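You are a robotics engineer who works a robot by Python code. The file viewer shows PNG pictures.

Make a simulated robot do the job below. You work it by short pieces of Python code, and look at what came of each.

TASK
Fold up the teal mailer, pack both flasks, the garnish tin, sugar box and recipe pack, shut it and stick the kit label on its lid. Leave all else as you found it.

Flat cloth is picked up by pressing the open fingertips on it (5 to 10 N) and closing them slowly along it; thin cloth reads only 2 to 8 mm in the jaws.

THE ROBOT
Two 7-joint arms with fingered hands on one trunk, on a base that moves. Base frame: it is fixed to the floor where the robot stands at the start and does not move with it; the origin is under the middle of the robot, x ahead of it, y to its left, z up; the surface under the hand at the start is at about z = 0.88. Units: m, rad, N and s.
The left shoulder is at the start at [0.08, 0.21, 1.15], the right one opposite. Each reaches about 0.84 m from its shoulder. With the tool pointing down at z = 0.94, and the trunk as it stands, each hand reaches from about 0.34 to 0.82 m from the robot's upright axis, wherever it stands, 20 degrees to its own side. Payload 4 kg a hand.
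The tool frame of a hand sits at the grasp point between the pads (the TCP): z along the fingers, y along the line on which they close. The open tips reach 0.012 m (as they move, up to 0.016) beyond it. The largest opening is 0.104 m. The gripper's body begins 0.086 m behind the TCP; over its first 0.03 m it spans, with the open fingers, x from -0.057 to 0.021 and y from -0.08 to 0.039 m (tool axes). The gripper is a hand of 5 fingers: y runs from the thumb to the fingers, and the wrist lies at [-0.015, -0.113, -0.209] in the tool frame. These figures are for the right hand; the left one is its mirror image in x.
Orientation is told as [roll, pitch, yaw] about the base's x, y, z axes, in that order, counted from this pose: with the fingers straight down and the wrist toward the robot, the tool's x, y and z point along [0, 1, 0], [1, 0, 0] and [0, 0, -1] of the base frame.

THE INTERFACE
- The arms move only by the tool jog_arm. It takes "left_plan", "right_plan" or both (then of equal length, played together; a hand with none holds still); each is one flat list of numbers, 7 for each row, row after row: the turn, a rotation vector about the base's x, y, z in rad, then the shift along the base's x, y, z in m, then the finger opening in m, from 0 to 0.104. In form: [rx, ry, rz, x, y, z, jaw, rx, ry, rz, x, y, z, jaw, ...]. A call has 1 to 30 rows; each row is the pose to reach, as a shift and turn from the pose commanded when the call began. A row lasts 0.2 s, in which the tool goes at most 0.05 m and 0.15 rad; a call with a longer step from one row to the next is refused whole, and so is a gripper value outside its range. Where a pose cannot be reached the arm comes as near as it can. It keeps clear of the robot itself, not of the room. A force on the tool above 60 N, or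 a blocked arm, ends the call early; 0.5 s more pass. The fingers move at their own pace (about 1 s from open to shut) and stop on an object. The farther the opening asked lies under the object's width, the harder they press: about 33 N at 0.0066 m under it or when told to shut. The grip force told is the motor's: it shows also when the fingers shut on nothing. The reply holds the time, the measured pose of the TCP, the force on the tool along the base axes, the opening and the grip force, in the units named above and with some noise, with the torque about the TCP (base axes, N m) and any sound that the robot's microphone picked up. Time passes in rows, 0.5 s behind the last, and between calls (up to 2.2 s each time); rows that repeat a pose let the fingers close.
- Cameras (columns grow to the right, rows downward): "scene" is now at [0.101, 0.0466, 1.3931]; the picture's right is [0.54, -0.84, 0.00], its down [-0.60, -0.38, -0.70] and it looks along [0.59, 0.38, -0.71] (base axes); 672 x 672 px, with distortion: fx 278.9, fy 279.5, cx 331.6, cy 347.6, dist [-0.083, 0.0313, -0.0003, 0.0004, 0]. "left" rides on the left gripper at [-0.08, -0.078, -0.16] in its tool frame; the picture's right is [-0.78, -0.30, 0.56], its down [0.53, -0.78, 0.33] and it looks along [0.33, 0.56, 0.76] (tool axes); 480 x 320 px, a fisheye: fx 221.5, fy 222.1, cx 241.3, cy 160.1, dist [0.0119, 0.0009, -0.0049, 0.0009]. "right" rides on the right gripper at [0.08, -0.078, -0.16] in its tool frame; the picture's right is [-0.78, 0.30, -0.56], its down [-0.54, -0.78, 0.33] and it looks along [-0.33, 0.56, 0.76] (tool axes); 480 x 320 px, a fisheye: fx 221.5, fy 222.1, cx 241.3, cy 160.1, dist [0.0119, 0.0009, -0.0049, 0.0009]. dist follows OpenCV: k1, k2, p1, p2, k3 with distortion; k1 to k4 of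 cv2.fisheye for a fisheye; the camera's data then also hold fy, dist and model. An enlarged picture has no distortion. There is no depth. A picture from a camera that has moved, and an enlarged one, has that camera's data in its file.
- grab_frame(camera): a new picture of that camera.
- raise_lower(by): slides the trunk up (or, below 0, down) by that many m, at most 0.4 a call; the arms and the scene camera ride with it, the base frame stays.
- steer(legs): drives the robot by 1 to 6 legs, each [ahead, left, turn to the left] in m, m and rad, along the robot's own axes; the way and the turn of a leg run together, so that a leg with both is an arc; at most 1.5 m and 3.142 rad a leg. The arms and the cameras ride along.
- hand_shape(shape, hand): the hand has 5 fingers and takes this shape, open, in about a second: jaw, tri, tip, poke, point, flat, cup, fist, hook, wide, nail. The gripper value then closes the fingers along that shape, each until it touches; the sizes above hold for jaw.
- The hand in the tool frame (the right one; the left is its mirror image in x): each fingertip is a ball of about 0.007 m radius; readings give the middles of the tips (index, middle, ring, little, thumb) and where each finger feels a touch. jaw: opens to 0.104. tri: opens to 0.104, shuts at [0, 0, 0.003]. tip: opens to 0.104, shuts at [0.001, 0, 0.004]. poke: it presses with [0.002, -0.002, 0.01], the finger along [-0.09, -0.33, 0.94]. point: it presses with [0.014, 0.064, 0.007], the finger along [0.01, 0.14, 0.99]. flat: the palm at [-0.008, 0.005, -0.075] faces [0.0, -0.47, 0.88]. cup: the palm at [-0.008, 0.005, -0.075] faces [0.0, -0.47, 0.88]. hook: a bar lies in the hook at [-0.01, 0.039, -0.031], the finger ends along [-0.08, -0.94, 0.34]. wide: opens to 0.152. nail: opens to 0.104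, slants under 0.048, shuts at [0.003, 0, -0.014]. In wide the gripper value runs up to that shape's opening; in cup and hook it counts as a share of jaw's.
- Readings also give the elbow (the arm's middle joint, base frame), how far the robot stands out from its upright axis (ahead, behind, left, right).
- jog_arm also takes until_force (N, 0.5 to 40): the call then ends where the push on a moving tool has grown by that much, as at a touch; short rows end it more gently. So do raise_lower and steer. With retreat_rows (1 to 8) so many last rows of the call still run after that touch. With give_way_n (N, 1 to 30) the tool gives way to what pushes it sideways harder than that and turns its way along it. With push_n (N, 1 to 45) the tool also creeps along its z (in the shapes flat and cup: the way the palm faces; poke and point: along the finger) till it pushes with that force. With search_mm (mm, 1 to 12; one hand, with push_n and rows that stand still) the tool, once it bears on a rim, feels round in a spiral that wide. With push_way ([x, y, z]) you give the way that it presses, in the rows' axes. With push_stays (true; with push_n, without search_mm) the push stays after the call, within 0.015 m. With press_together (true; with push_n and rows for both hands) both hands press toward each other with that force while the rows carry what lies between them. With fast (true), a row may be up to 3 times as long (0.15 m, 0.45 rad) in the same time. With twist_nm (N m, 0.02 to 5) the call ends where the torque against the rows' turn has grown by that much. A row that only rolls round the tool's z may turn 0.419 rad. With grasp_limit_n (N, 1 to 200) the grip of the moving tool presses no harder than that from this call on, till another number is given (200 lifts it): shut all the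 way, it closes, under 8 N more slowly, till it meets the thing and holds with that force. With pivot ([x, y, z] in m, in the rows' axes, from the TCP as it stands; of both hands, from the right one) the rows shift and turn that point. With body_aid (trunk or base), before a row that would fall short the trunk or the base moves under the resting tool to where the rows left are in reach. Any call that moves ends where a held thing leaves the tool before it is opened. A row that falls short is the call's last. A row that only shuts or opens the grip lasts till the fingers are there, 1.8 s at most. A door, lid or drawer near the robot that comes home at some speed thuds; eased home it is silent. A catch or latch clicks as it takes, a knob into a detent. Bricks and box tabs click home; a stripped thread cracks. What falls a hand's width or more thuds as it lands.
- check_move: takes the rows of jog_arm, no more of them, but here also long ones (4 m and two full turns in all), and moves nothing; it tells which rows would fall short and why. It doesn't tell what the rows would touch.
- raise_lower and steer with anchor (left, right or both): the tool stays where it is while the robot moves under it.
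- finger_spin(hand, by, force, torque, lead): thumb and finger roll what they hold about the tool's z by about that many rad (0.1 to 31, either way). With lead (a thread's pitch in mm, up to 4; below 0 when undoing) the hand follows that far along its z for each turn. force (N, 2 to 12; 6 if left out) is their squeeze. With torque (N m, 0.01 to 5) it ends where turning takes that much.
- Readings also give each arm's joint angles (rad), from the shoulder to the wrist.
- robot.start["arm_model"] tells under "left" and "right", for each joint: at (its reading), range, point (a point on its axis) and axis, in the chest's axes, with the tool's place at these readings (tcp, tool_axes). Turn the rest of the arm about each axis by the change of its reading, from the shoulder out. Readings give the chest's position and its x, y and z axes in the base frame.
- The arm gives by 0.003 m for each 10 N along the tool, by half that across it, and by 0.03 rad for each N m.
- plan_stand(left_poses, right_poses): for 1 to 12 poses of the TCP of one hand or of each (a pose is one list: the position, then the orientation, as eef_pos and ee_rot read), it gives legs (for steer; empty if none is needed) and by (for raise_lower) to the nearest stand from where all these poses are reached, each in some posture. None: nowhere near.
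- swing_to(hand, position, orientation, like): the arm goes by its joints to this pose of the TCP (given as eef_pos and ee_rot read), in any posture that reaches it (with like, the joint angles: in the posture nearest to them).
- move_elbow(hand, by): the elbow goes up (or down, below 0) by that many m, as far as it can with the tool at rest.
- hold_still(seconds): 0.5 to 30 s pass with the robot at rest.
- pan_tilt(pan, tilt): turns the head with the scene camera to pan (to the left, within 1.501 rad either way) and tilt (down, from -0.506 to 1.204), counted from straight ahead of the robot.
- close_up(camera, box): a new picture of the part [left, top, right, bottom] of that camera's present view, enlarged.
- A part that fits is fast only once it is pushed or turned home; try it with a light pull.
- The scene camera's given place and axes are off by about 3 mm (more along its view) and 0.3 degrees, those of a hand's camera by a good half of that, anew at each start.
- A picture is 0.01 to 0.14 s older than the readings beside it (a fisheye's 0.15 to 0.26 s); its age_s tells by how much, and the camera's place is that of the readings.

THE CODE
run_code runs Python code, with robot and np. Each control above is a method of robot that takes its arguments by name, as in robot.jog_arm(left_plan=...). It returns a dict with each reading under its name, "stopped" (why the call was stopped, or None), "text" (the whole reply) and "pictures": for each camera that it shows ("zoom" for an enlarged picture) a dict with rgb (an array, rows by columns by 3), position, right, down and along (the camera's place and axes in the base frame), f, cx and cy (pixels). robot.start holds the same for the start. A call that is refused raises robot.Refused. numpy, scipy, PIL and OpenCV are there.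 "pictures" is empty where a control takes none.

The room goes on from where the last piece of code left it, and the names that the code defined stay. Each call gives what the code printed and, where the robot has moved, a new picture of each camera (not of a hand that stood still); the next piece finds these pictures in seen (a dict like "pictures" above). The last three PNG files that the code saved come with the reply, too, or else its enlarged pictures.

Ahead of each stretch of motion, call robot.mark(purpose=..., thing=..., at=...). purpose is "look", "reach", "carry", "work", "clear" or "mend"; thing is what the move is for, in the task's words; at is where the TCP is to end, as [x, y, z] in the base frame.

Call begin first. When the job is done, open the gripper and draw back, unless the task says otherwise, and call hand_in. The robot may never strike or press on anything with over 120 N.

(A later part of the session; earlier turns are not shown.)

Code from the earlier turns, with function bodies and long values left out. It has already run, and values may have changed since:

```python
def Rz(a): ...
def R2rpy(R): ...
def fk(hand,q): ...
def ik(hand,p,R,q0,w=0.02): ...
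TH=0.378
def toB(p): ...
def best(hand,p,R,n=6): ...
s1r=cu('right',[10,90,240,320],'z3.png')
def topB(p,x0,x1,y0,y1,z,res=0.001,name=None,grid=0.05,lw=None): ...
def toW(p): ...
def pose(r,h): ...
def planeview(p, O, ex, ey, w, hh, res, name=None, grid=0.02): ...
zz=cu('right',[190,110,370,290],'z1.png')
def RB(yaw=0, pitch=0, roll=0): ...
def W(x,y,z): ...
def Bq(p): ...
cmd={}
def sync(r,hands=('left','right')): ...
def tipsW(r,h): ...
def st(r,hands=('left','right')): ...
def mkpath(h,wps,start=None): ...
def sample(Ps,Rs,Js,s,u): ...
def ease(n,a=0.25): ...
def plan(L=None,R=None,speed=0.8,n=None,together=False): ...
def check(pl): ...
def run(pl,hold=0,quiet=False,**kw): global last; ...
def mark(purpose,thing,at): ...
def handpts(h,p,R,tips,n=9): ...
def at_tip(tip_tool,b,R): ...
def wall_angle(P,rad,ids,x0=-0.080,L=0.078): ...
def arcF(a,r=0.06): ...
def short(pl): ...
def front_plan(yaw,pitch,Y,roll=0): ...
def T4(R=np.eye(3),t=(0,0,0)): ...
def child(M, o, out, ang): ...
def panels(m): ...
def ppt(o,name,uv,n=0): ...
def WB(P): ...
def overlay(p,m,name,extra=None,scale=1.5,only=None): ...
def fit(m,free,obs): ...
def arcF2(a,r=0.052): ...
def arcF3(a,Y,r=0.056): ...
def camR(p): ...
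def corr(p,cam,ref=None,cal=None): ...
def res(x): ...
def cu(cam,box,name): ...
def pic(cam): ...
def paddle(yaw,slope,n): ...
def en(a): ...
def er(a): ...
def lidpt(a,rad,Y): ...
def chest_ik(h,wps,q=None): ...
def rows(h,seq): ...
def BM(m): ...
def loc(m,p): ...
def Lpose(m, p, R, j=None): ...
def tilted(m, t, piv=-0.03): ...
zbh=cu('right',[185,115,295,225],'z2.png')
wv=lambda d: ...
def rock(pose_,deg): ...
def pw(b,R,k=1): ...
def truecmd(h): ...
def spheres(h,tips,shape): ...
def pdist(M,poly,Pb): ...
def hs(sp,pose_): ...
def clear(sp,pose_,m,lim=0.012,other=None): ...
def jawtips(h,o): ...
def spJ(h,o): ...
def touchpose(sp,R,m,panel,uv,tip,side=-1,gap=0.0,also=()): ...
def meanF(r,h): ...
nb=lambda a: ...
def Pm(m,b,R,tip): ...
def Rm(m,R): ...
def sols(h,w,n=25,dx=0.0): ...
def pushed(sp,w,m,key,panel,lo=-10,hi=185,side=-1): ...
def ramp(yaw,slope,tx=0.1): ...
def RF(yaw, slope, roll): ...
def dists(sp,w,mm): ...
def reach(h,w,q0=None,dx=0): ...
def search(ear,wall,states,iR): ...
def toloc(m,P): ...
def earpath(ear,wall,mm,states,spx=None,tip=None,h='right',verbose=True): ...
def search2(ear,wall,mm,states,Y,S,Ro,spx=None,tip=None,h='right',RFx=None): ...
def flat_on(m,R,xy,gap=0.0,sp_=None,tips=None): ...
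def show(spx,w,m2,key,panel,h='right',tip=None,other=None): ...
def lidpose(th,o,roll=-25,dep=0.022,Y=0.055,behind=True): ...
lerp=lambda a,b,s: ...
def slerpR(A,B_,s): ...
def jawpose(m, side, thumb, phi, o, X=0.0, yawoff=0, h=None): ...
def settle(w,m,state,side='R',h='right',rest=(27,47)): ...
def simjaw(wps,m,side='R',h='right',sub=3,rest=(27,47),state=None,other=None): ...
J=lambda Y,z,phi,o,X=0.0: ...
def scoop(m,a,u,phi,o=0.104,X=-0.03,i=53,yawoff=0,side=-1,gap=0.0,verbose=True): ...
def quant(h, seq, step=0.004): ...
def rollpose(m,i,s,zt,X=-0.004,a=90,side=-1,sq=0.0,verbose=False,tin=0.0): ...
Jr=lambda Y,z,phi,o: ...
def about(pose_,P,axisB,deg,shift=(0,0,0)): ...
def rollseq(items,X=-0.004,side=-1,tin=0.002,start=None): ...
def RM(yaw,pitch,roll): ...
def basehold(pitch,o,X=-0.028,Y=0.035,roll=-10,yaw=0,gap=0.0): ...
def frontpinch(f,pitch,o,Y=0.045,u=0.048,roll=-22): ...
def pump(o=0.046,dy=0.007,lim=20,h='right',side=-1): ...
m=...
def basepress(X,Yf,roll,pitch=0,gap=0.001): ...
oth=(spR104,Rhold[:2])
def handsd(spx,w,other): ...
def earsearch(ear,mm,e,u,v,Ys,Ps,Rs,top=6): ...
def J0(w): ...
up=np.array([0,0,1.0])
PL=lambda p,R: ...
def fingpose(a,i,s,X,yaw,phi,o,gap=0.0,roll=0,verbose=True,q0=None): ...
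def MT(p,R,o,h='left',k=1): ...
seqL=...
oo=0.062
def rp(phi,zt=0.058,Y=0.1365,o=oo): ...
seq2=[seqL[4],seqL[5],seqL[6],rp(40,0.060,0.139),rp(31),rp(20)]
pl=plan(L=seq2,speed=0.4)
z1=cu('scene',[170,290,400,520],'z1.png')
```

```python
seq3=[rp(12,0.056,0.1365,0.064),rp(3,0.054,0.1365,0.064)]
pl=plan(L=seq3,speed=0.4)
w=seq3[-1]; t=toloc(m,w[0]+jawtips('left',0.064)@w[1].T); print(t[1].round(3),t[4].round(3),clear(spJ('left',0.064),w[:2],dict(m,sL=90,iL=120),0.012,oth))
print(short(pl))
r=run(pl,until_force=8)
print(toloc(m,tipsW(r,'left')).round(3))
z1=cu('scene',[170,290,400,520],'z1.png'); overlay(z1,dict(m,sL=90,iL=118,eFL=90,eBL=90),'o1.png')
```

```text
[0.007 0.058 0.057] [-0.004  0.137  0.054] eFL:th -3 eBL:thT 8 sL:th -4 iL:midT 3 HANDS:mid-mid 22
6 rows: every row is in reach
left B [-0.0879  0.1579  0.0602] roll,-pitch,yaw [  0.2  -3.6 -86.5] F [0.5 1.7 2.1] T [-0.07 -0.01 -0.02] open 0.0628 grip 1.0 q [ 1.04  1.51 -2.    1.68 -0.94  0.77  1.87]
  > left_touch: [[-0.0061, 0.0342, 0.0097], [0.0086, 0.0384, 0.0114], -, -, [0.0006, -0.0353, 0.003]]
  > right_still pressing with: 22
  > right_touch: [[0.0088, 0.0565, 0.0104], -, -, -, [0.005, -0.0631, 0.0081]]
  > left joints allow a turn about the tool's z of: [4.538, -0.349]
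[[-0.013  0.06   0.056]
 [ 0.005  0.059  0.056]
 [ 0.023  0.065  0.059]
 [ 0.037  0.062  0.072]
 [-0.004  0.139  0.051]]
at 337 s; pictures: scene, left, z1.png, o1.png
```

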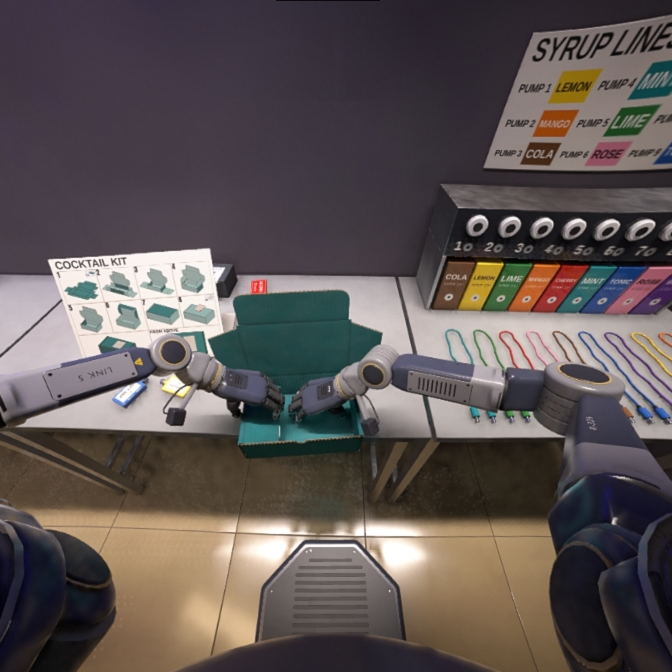

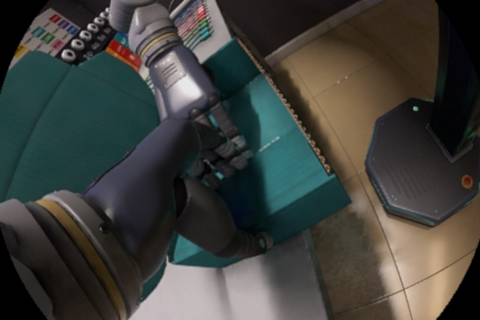

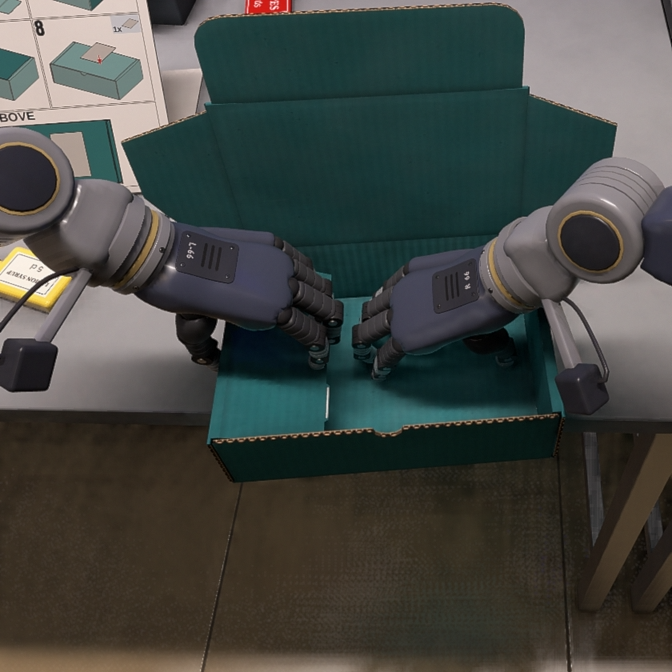

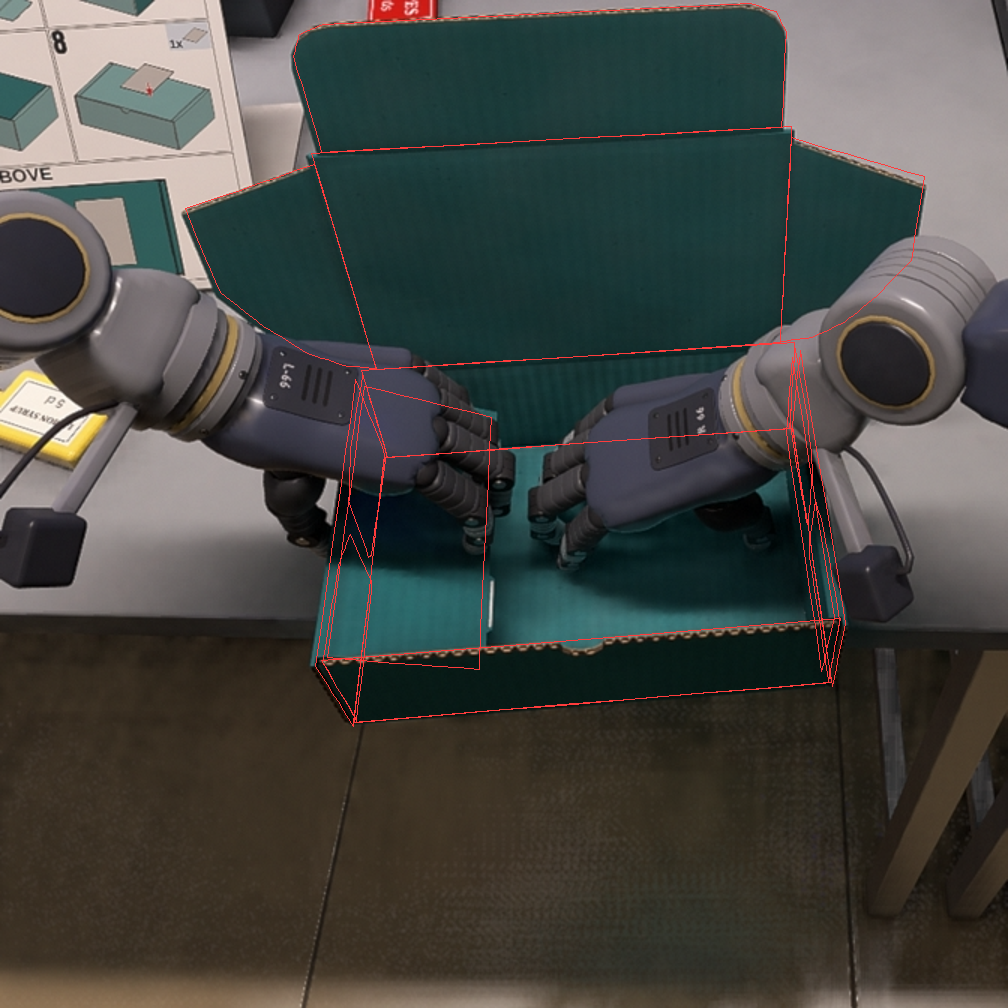

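```python
seq=[]
for o,zt,Y in [(0.052,0.052,0.137),(0.042,0.050,0.137),(0.032,0.048,0.137),(0.022,0.046,0.1375),(0.012,0.044,0.138)]:
    w=jawpose(m,1,(Y,zt),3,o,-0.004); seq+= [w,w] if o>0.04 else [w]
seq=[seq[0]]+seq[2:]
# the opening leads the hand's shift by one row
ops=[s[2] for s in seq][1:]+[0.0]
seq=[(s[0],s[1],o) for s,o in zip(seq,ops)]
for s in seq: print(toloc(m,s[0])[0].round(4),s[2])
r=run({'left':seq},hold=4,grasp_limit_n=25)
print(toloc(m,tipsW(r,'left')).round(3))
z1=cu('scene',[170,290,400,520],'z1.png'); overlay(z1,dict(m,sL=90,iL=178,eFL=90,eBL=90),'o1.png')
```

```text
[-0.004   0.1032  0.0563] 0.042
[-0.004   0.1082  0.0541] 0.042
[-0.004   0.1082  0.0541] 0.032
[-0.004   0.1132  0.0519] 0.022
[-0.004   0.1187  0.0498] 0.012
[-0.004   0.1242  0.0476] 0.0
left B [-0.0888  0.1841  0.0537] roll,-pitch,yaw [  0.4  -4.  -86.6] F [-0.3 -0.7 11.8] T [-0.06  0.01 -0.08] open 0.0192 grip 25.0 q [ 1.1   1.49 -2.    1.65 -0.92  0.83  1.78]
  > left_mean force: [-0.39, 0.55, 11.72]
  > left_touch: [[-0.006, 0.0099, 0.0041], [0.0116, 0.0097, 0.0037], [0.0276, 0.0088, 0.0024], -, [-0.0001, -0.0079, 0.0003]]
  > right_mean force: [1.08, -0.34, 22.42]
  > right_still pressing with: 22
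  > right_touch: [[0.0098, 0.0575, 0.0101], -, -, -, [0.0049, -0.0624, 0.0078]]
  > left joints allow a turn about the tool's z of: [4.538, -0.524]
[[-0.01   0.109  0.049]
 [ 0.007  0.108  0.049]
 [ 0.024  0.109  0.051]
 [ 0.038  0.11   0.065]
 [-0.004  0.136  0.049]]
at 342 s; pictures: scene, left, z1.png, o1.png
```

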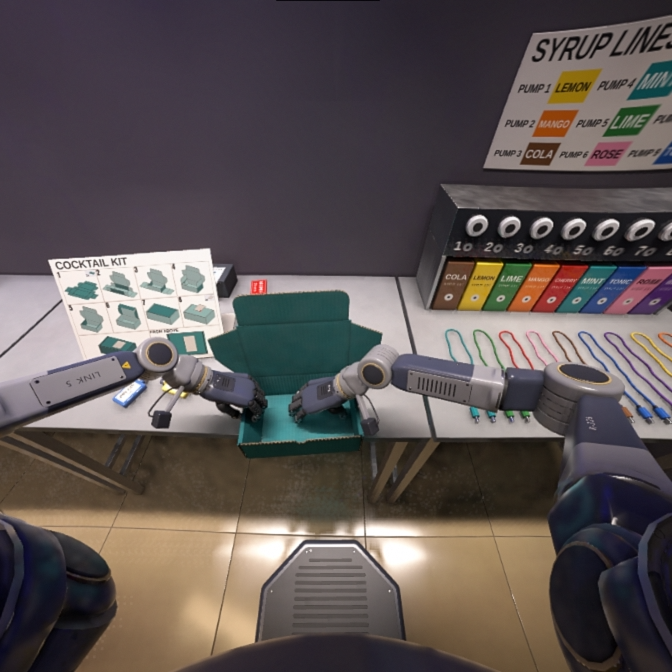

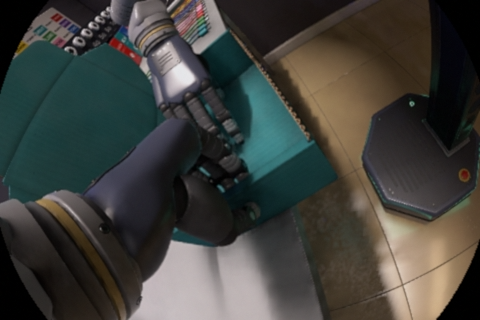

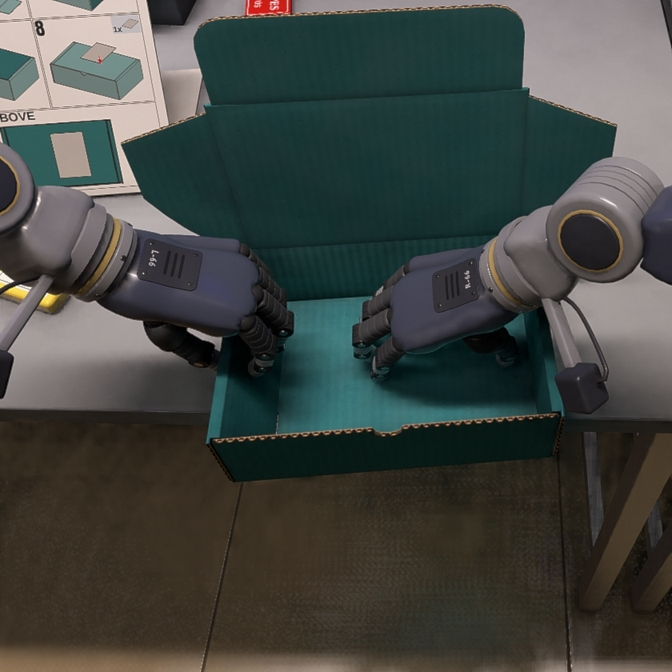

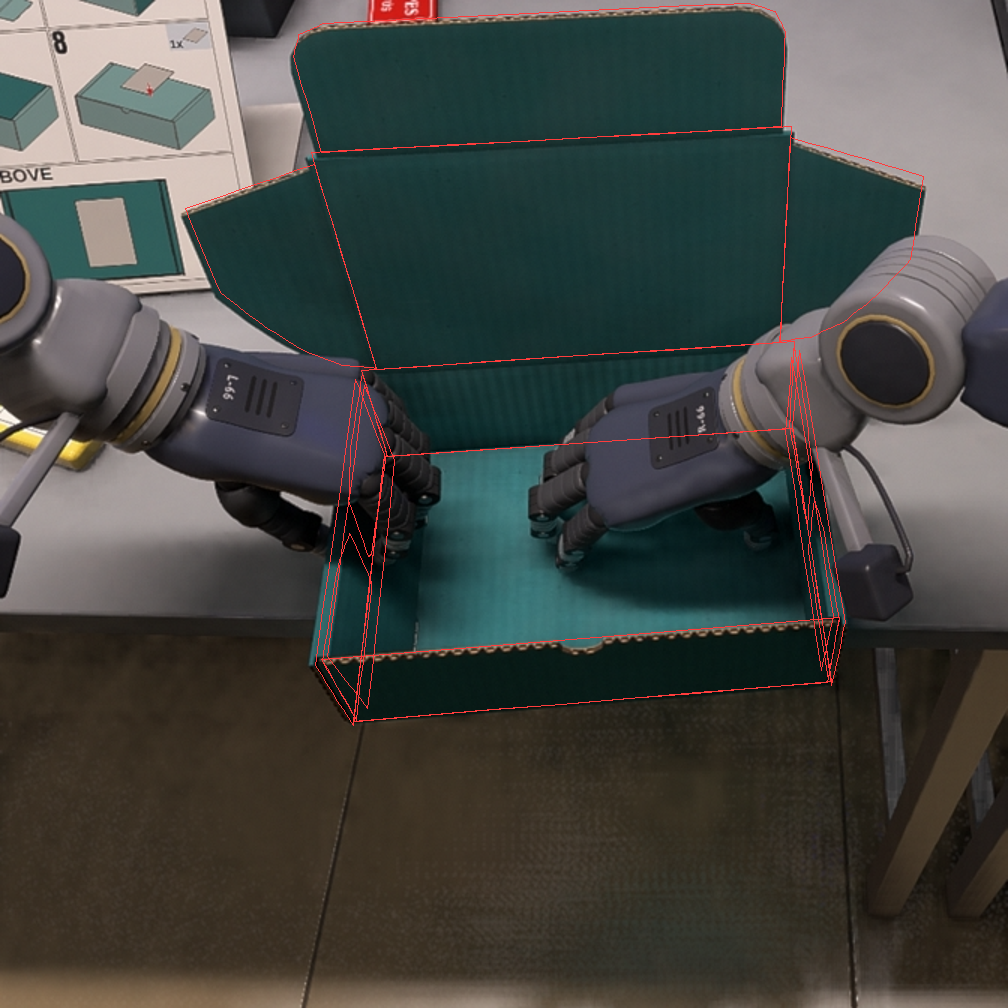

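```python
c=cmd['left']
r=run({'left':[(c[0]+up*0.002,c[1],0.0),(c[0]+up*0.0035,c[1],0.0)]},hold=5,grasp_limit_n=200)
print(toloc(m,tipsW(r,'left')).round(3))
z1=cu('scene',[200,350,330,480],'z1.png')
```

```text
left B [-0.0881  0.1834  0.0552] roll,-pitch,yaw [  0.4  -3.8 -86.2] F [ 3.7 -1.9  6.4] T [-0.    0.04  0.02] open 0.0154 grip 32.8 q [ 1.1   1.49 -2.    1.65 -0.92  0.82  1.79]
  > left_mean force: [3.39, 0.08, 5.77]
  > left_touch: [[-0.0111, 0.0075, 0.0039], [0.0133, 0.0086, 0.0029], [0.0269, 0.0077, 0.0003], -, [-0.0007, -0.0105, 0.0022]]
  > right_mean force: [0.1, -0.25, 22.82]
  > right_still pressing with: 22
  > right_touch: [[0.0084, 0.0577, 0.0098], -, -, -, [0.0049, -0.0642, 0.0078]]
  > left joints allow a turn about the tool's z of: [4.363, -0.524]
[[-0.014  0.111  0.05 ]
 [ 0.007  0.11   0.052]
 [ 0.023  0.111  0.053]
 [ 0.04   0.111  0.066]
 [-0.004  0.136  0.05 ]]
at 345 s; pictures: scene, left, z1.png
```

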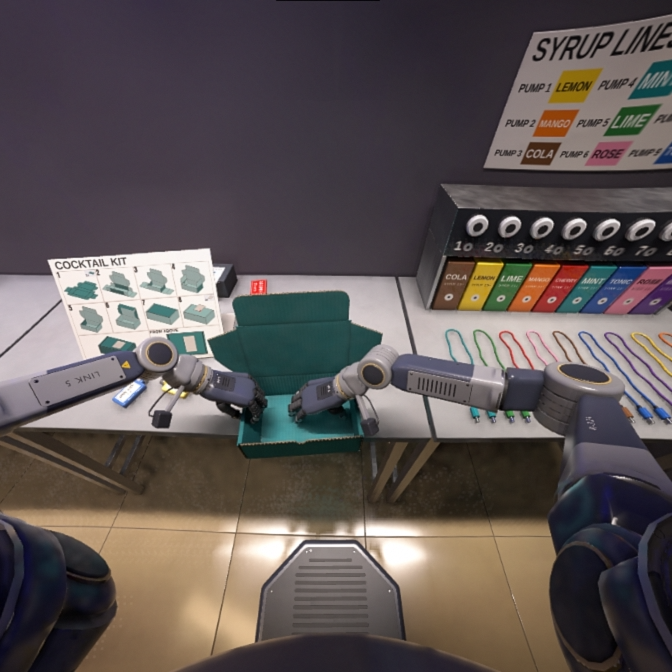

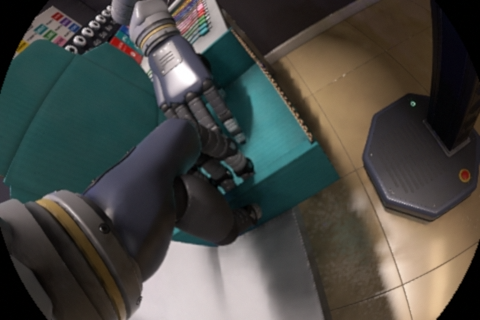

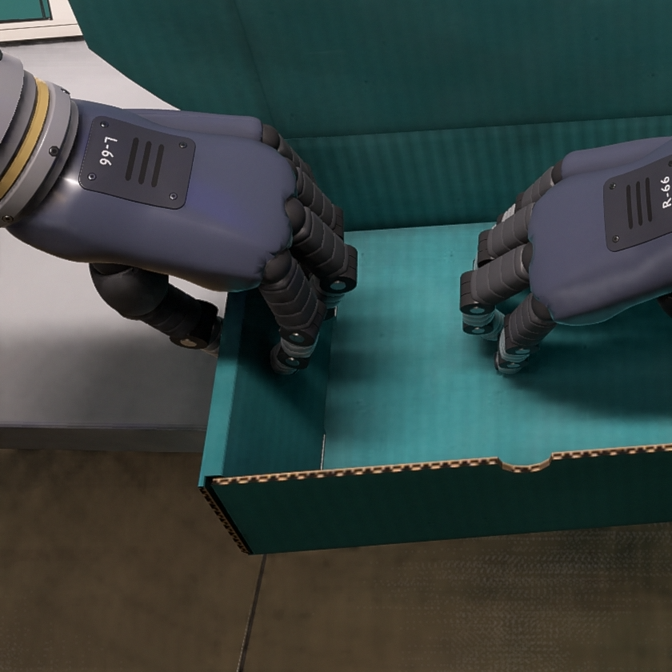

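```python
r=robot.hold_still(seconds=1.0); last=r; st(r,('left',))
print(toloc(m,tipsW(r,'left')).round(3))
z1=cu('scene',[215,380,295,460],'z1.png'); overlay(z1,dict(m,sL=90,iL=168,eFL=90,eBL=90),'o1.png')
z2=cu('left',[180,110,360,290],'z2.png')
```

```text
left B [-0.0898  0.1855  0.0553] roll,-pitch,yaw [  0.4  -3.5 -86.7] F [-0.7  2.6  5.5] T [ 0.06  0.03 -0.17] open 0.0098 grip 33.1 q [ 1.1   1.49 -2.    1.65 -0.92  0.83  1.78]
  > left_mean force: [-1.66, 2.01, 5.45]
  > left_touch: [[-0.0039, 0.003, 0.0019], [0.0104, 0.0041, 0.0], [0.0262, 0.0029, -0.0009], -, [0.0007, -0.0064, 0.0019]]
  > right_mean force: [0.35, -1.03, 22.49]
  > right_still pressing with: 22
  > right_touch: [[0.009, 0.0566, 0.0101], -, -, -, [0.0055, -0.0635, 0.0084]]
[[-0.009  0.118  0.049]
 [ 0.005  0.118  0.053]
 [ 0.022  0.117  0.055]
 [ 0.038  0.116  0.067]
 [-0.004  0.136  0.05 ]]
at 350 s; pictures: scene, left, z1.png, o1.png, z2.png
```

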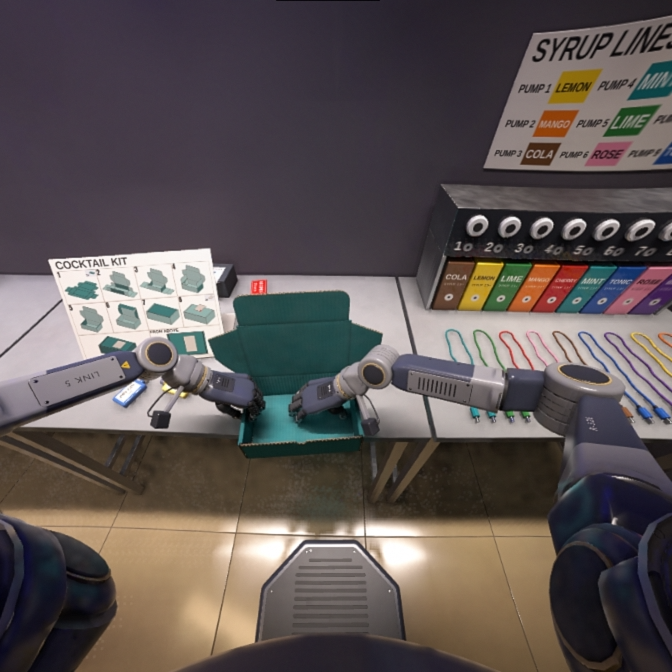

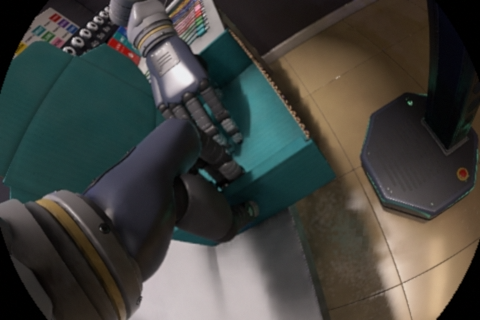

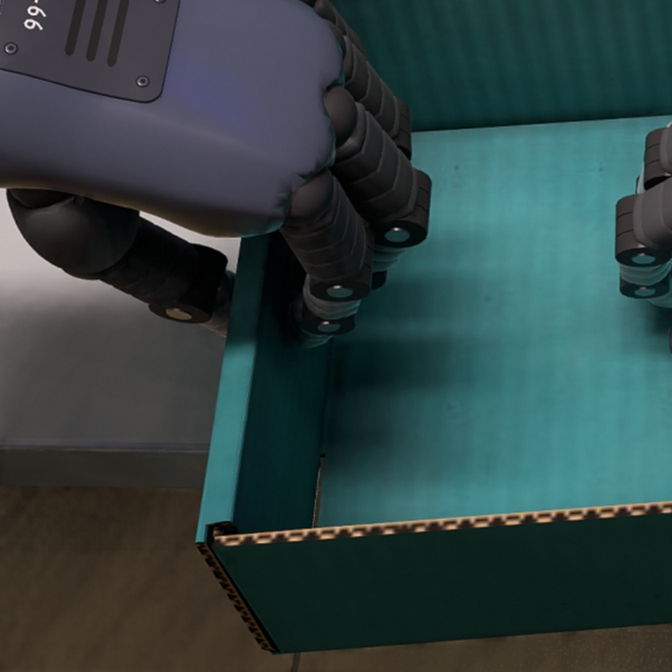

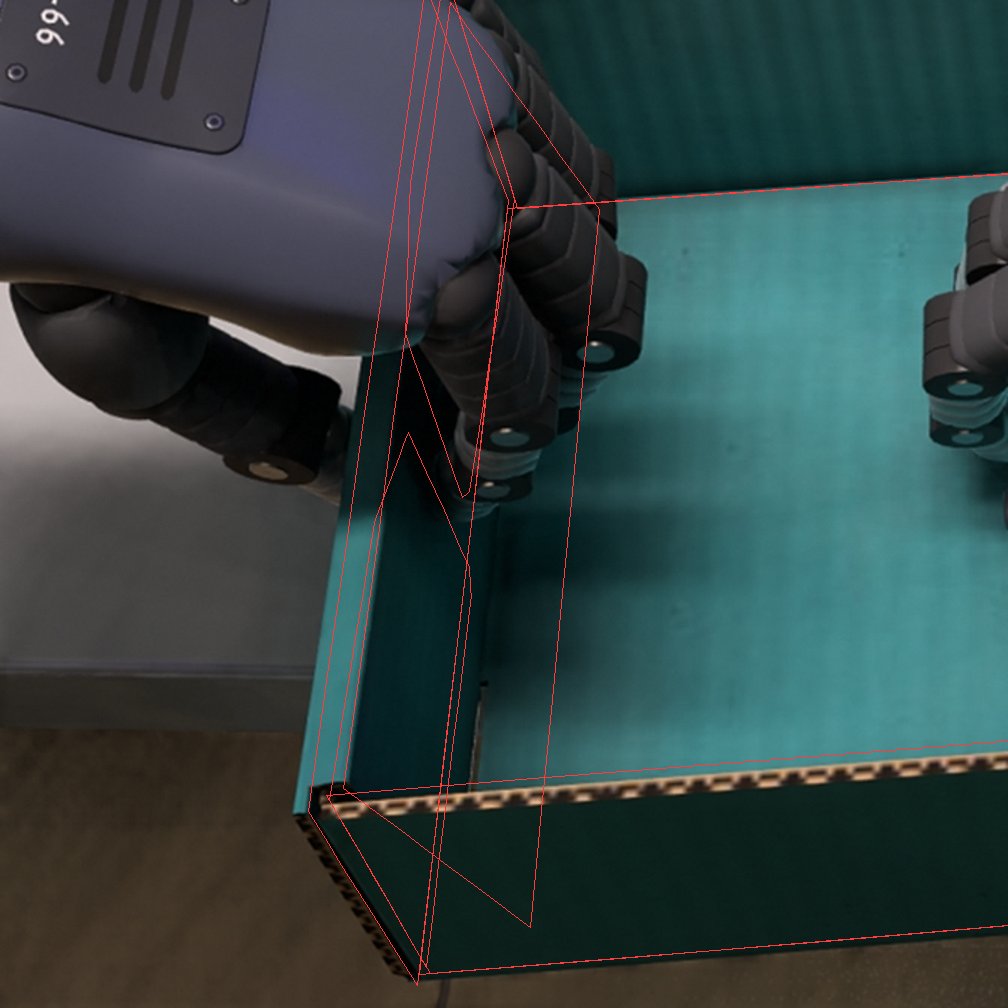

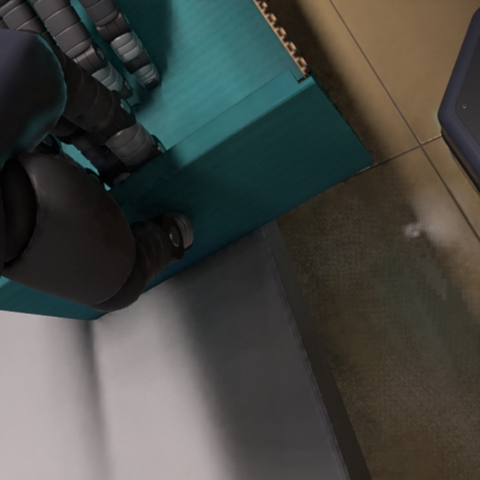

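```python
print(last['text'])
print(last.keys())
r=robot.grab_frame(camera='scene'); print(r['text'])
z1=cu('scene',[40,230,260,450],'z1.png')
```

```text
time_s: 348.5
left_eef_pos: [0.4504, 0.4522, 0.9353]
left_ee_rot: [0.007, -0.061, -1.136]
left_contact_force: [-1.6, 2.2, 5.5]
left_mean force: [-1.66, 2.01, 5.45]
left_wrist_torque: [0.05, 0.05, -0.17]
left_opening: 0.0098
left_grasp_force: 33.1
left_shape: jaw
left_fingertips: [[-0.0039, 0.0068, 0.0039], [0.0103, 0.0063, -0.0002], [0.0271, 0.0079, -0.0018], [0.0435, 0.0087, -0.0136], [0.0005, -0.0112, 0.0021]]
left_touch: [[-0.0039, 0.003, 0.0019], [0.0104, 0.0041, 0.0], [0.0262, 0.0029, -0.0009], -, [0.0007, -0.0064, 0.0019]]
left_joint angles: [1.103, 1.494, -2.004, 1.653, -0.922, 0.827, 1.782]
left_elbow: [0.1442, 0.6517, 1.2583]
right_eef_pos: [0.5306, 0.3095, 0.8929]
right_ee_rot: [-0.14, -0.021, 2.025]
right_contact_force: [0.8, -1.7, 22.1]
right_mean force: [0.35, -1.03, 22.49]
right_still pressing with: 22
right_wrist_torque: [0.42, 0.38, 0.08]
right_opening: 0.0907
right_grasp_force: 0.1
right_shape: jaw
right_fingertips: [[0.0056, 0.0516, 0.0043], [-0.0107, 0.0593, 0.0043], [-0.0284, 0.0599, -0.0003], [-0.043, 0.0577, -0.0192], [0.0009, -0.0572, 0.0013]]
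right_touch: [[0.009, 0.0566, 0.0101], -, -, -, [0.0055, -0.0635, 0.0084]]
right_joint angles: [0.503, 1.187, -1.812, 1.52, 1.538, -0.712, -0.784]
right_elbow: [0.5613, -0.0983, 1.1638]
trunk travel left (down, up): [-0.646, 0.194]
robot x, y, heading: [0.1378, 0.1277, 0.367]
stands out: [0.483, 0.27, 0.554, 0.425]
chest position: [0.136, 0.1278, 1.2729]
chest axes: [[0.9327, 0.3606, -0.0001], [-0.3606, 0.9327, -0.0005], [-0.0001, 0.0005, 1.0]]
head pan, tilt: [0.0, 0.848]
dict_keys(['stopped', 'text', 'time_s', 'left_eef_pos', 'left_ee_rot', 'left_contact_force', 'left_mean force', 'left_wrist_torque', 'left_opening', 'left_grasp_force', 'left_shape', 'left_fingertips', 'left_touch', 'left_joint angles', 'left_elbow', 'right_eef_pos', 'right_ee_rot', 'right_contact_force', 'right_mean force', 'right_still pressing with', 'right_wrist_torque', 'right_opening', 'right_grasp_force', 'right_shape', 'right_fingertips', 'right_touch', 'right_joint angles', 'right_elbow', 'trunk travel left (down, up)', 'robot x, y, heading', 'stands out', 'chest position', 'chest axes', 'head pan, tilt', 'pictures'])
taken
at 352 s; pictures: z1.png
```

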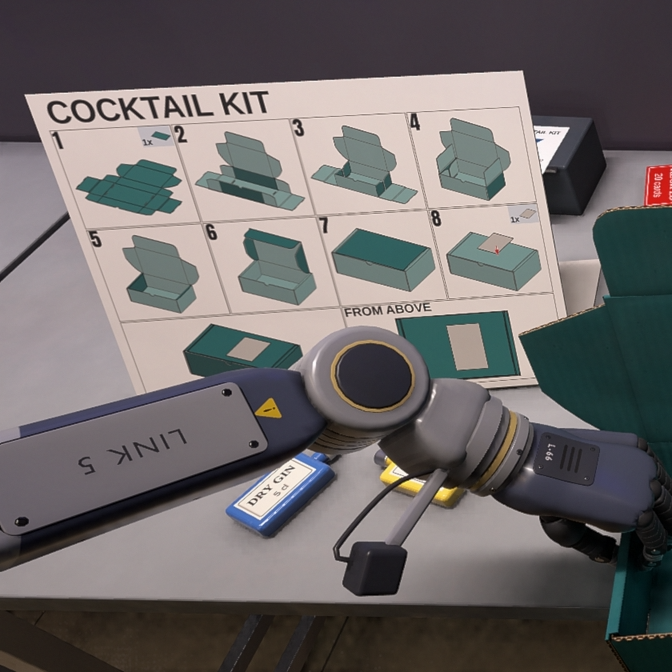

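```python
c=cmd['left']
mark('clear','teal mailer (left side wall)',c[0]+up*0.08)
r=run({'left':[(c[0]+up*0.001,c[1],0.045),(c[0]+up*0.003,c[1],0.045),(c[0]+up*0.006,c[1],0.045),(c[0]+up*0.012,c[1],0.045)]},hold=0)
print(toloc(m,tipsW(r,'left')).round(3))
z1=cu('scene',[215,380,295,460],'z1.png')
```

```text
left B [-0.088   0.1847  0.0654] roll,-pitch,yaw [  0.3  -3.6 -86.5] F [-0.6  0.4  0. ] T [0.   0.01 0.01] open 0.0433 grip 0.1 q [ 1.11  1.52 -1.99  1.67 -0.91  0.83  1.8 ]
  > right_still pressing with: 22
  > right_touch: [[0.0085, 0.0572, 0.0102], -, -, -, [0.0049, -0.063, 0.0083]]
  > left joints allow a turn about the tool's z of: [4.363, -0.524]
[[-0.01   0.096  0.061]
 [ 0.006  0.095  0.06 ]
 [ 0.024  0.093  0.065]
 [ 0.04   0.092  0.076]
 [-0.003  0.154  0.058]]
at 354 s; pictures: scene, left, z1.png
```

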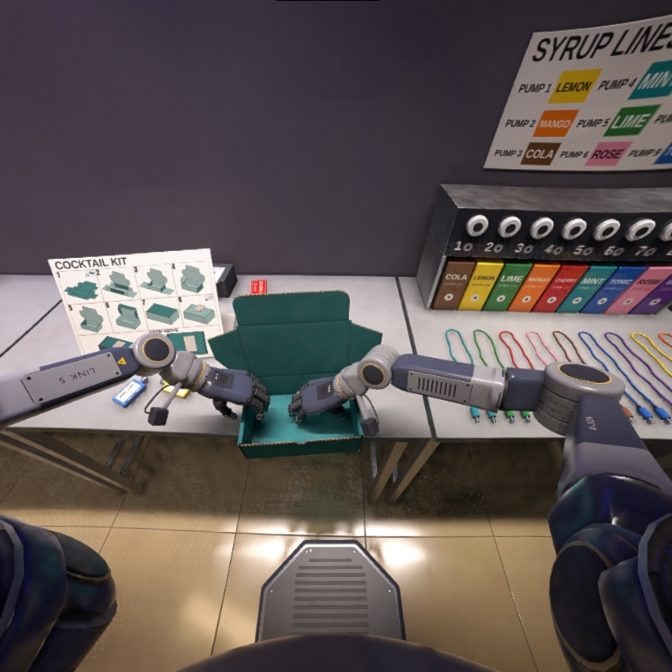

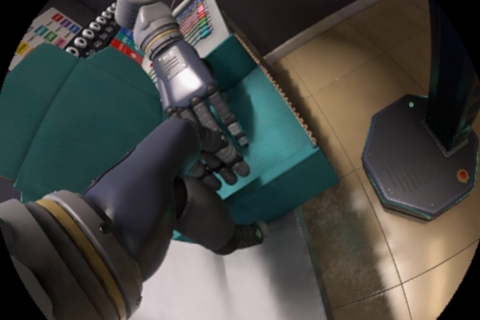

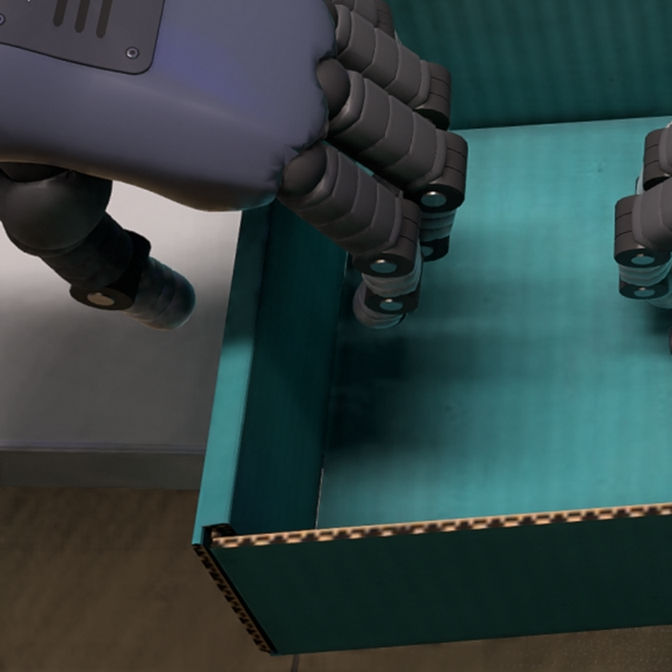

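```python
m.update(sL=90,iL=180,eFL=90,eBL=90)
for k,v in list(globals().items()):
    if isinstance(v,dict) and 'rgb' in v: print(k,v['rgb'].shape,Bq(v['position']).round(2),(np.array(v['along'])@Rz(TH)).round(2),round(v['f']))
import glob
print(sorted(glob.glob('*.png')))
from PIL import Image
im=Image.fromarray(robot.start['pictures']['scene']['rgb']); im.resize((1344,1344),Image.LANCZOS).save('s0.png')
```

```text
z1 (672, 672, 3) [-0.39 -0.    0.63] [ 0.66 -0.01 -0.75] 2257
z2 (480, 480, 3) [-0.18  0.27  0.21] [ 0.37 -0.58 -0.72] 480
z3 (672, 672, 3) [-0.39 -0.    0.63] [ 0.66 -0.01 -0.75] 4113
zb (672, 672, 3) [-0.56 -0.06  0.51] [ 0.69  0.13 -0.71] 724
za (672, 672, 3) [-0.56 -0.06  0.51] [ 0.69  0.13 -0.71] 2302
zc (672, 672, 3) [-0.56 -0.06  0.51] [ 0.69  0.13 -0.71] 2273
zd (480, 480, 3) [-0.16 -0.12  0.3 ] [ 0.39 -0.52 -0.76] 714
zl (480, 480, 3) [-0.24  0.11  0.24] [ 0.57 -0.13 -0.81] 702
zr (480, 480, 3) [-0.15 -0.12  0.22] [ 0.31  0.52 -0.8 ] 1492
zs (672, 672, 3) [-0.56 -0.06  0.51] [ 0.69  0.13 -0.71] 1317
s1 (672, 672, 3) [-0.39  0.    0.63] [ 0.66 -0.01 -0.75] 823
s1a (672, 672, 3) [-0.39  0.    0.63] [ 0.66 -0.01 -0.75] 1651
s1r (480, 480, 3) [-0.01  0.13  0.42] [ 0.55 -0.34 -0.76] 179
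zz (480, 480, 3) [-0.01  0.13  0.42] [ 0.55 -0.34 -0.76] 471
zs_now (672, 672, 3) [-0.39 -0.    0.63] [ 0.66 -0.01 -0.75] 901
c1 (672, 672, 3) [-0.39 -0.    0.63] [ 0.66 -0.01 -0.75] 2574
c2 (480, 480, 3) [-0.09  0.03  0.17] [ 0.65  0.01 -0.76] 202
c3 (480, 480, 3) [-0.09  0.03  0.17] [ 0.65  0.01 -0.76] 640
SL (320, 480, 3) [-0.09  0.03  0.17] [ 0.65  0.01 -0.76] 222
zbh (480, 480, 3) [ 0.05 -0.46  0.12] [ 0.31  0.94 -0.13] 921
zmax (672, 672, 3) [-0.39 -0.    0.63] [ 0.66 -0.01 -0.75] 690
zl2 (480, 480, 3) [-0.24  0.11  0.24] [ 0.57 -0.13 -0.81] 1791
['o1.png', 'o2.png', 'o3.png', 'r.png', 't1.png', 't2.png', 't3.png', 'z1.png', 'z2.png', 'z3.png', 'zl.png', 'zl2.png', 'zr.png']
at 354 s; pictures: s0.png
```

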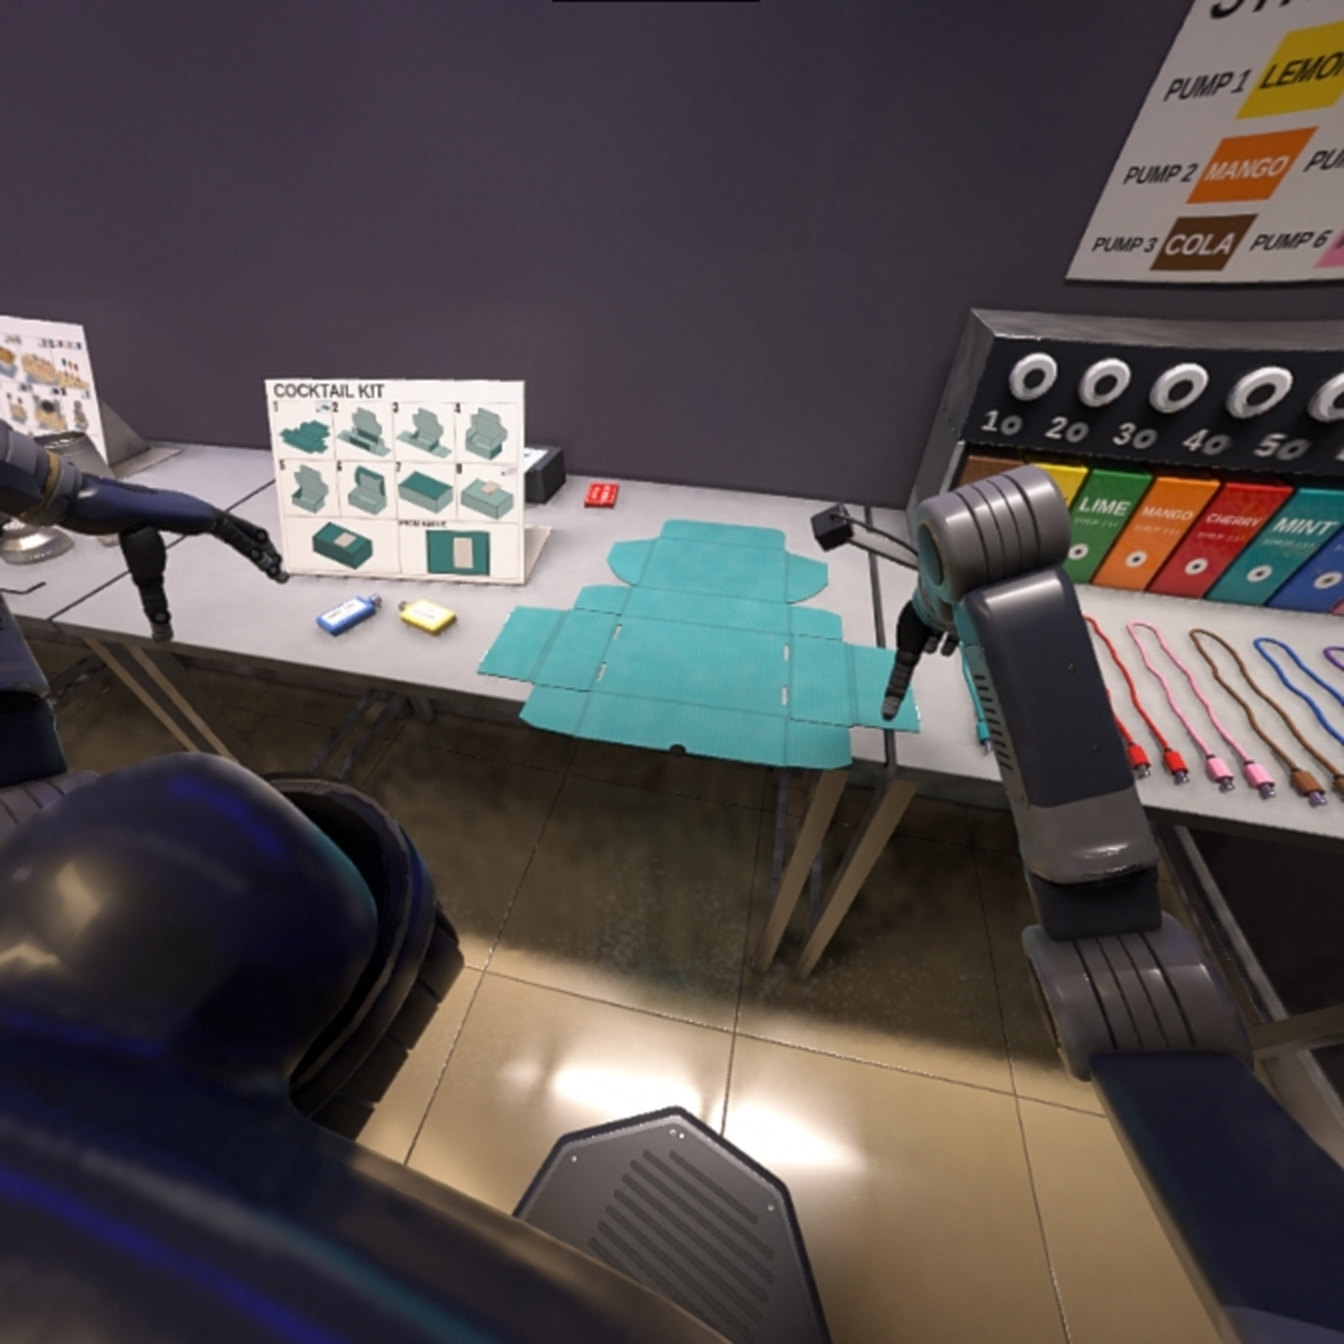

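```python
Image.fromarray(s1r['rgb']).resize((960,960),Image.LANCZOS).save('t1.png')
Image.fromarray(zz['rgb']).resize((960,960),Image.LANCZOS).save('t2.png')
Image.fromarray(zbh['rgb']).resize((960,960),Image.LANCZOS).save('t3.png')
```

```text
at 354 s; pictures: t1.png, t2.png, t3.png
```

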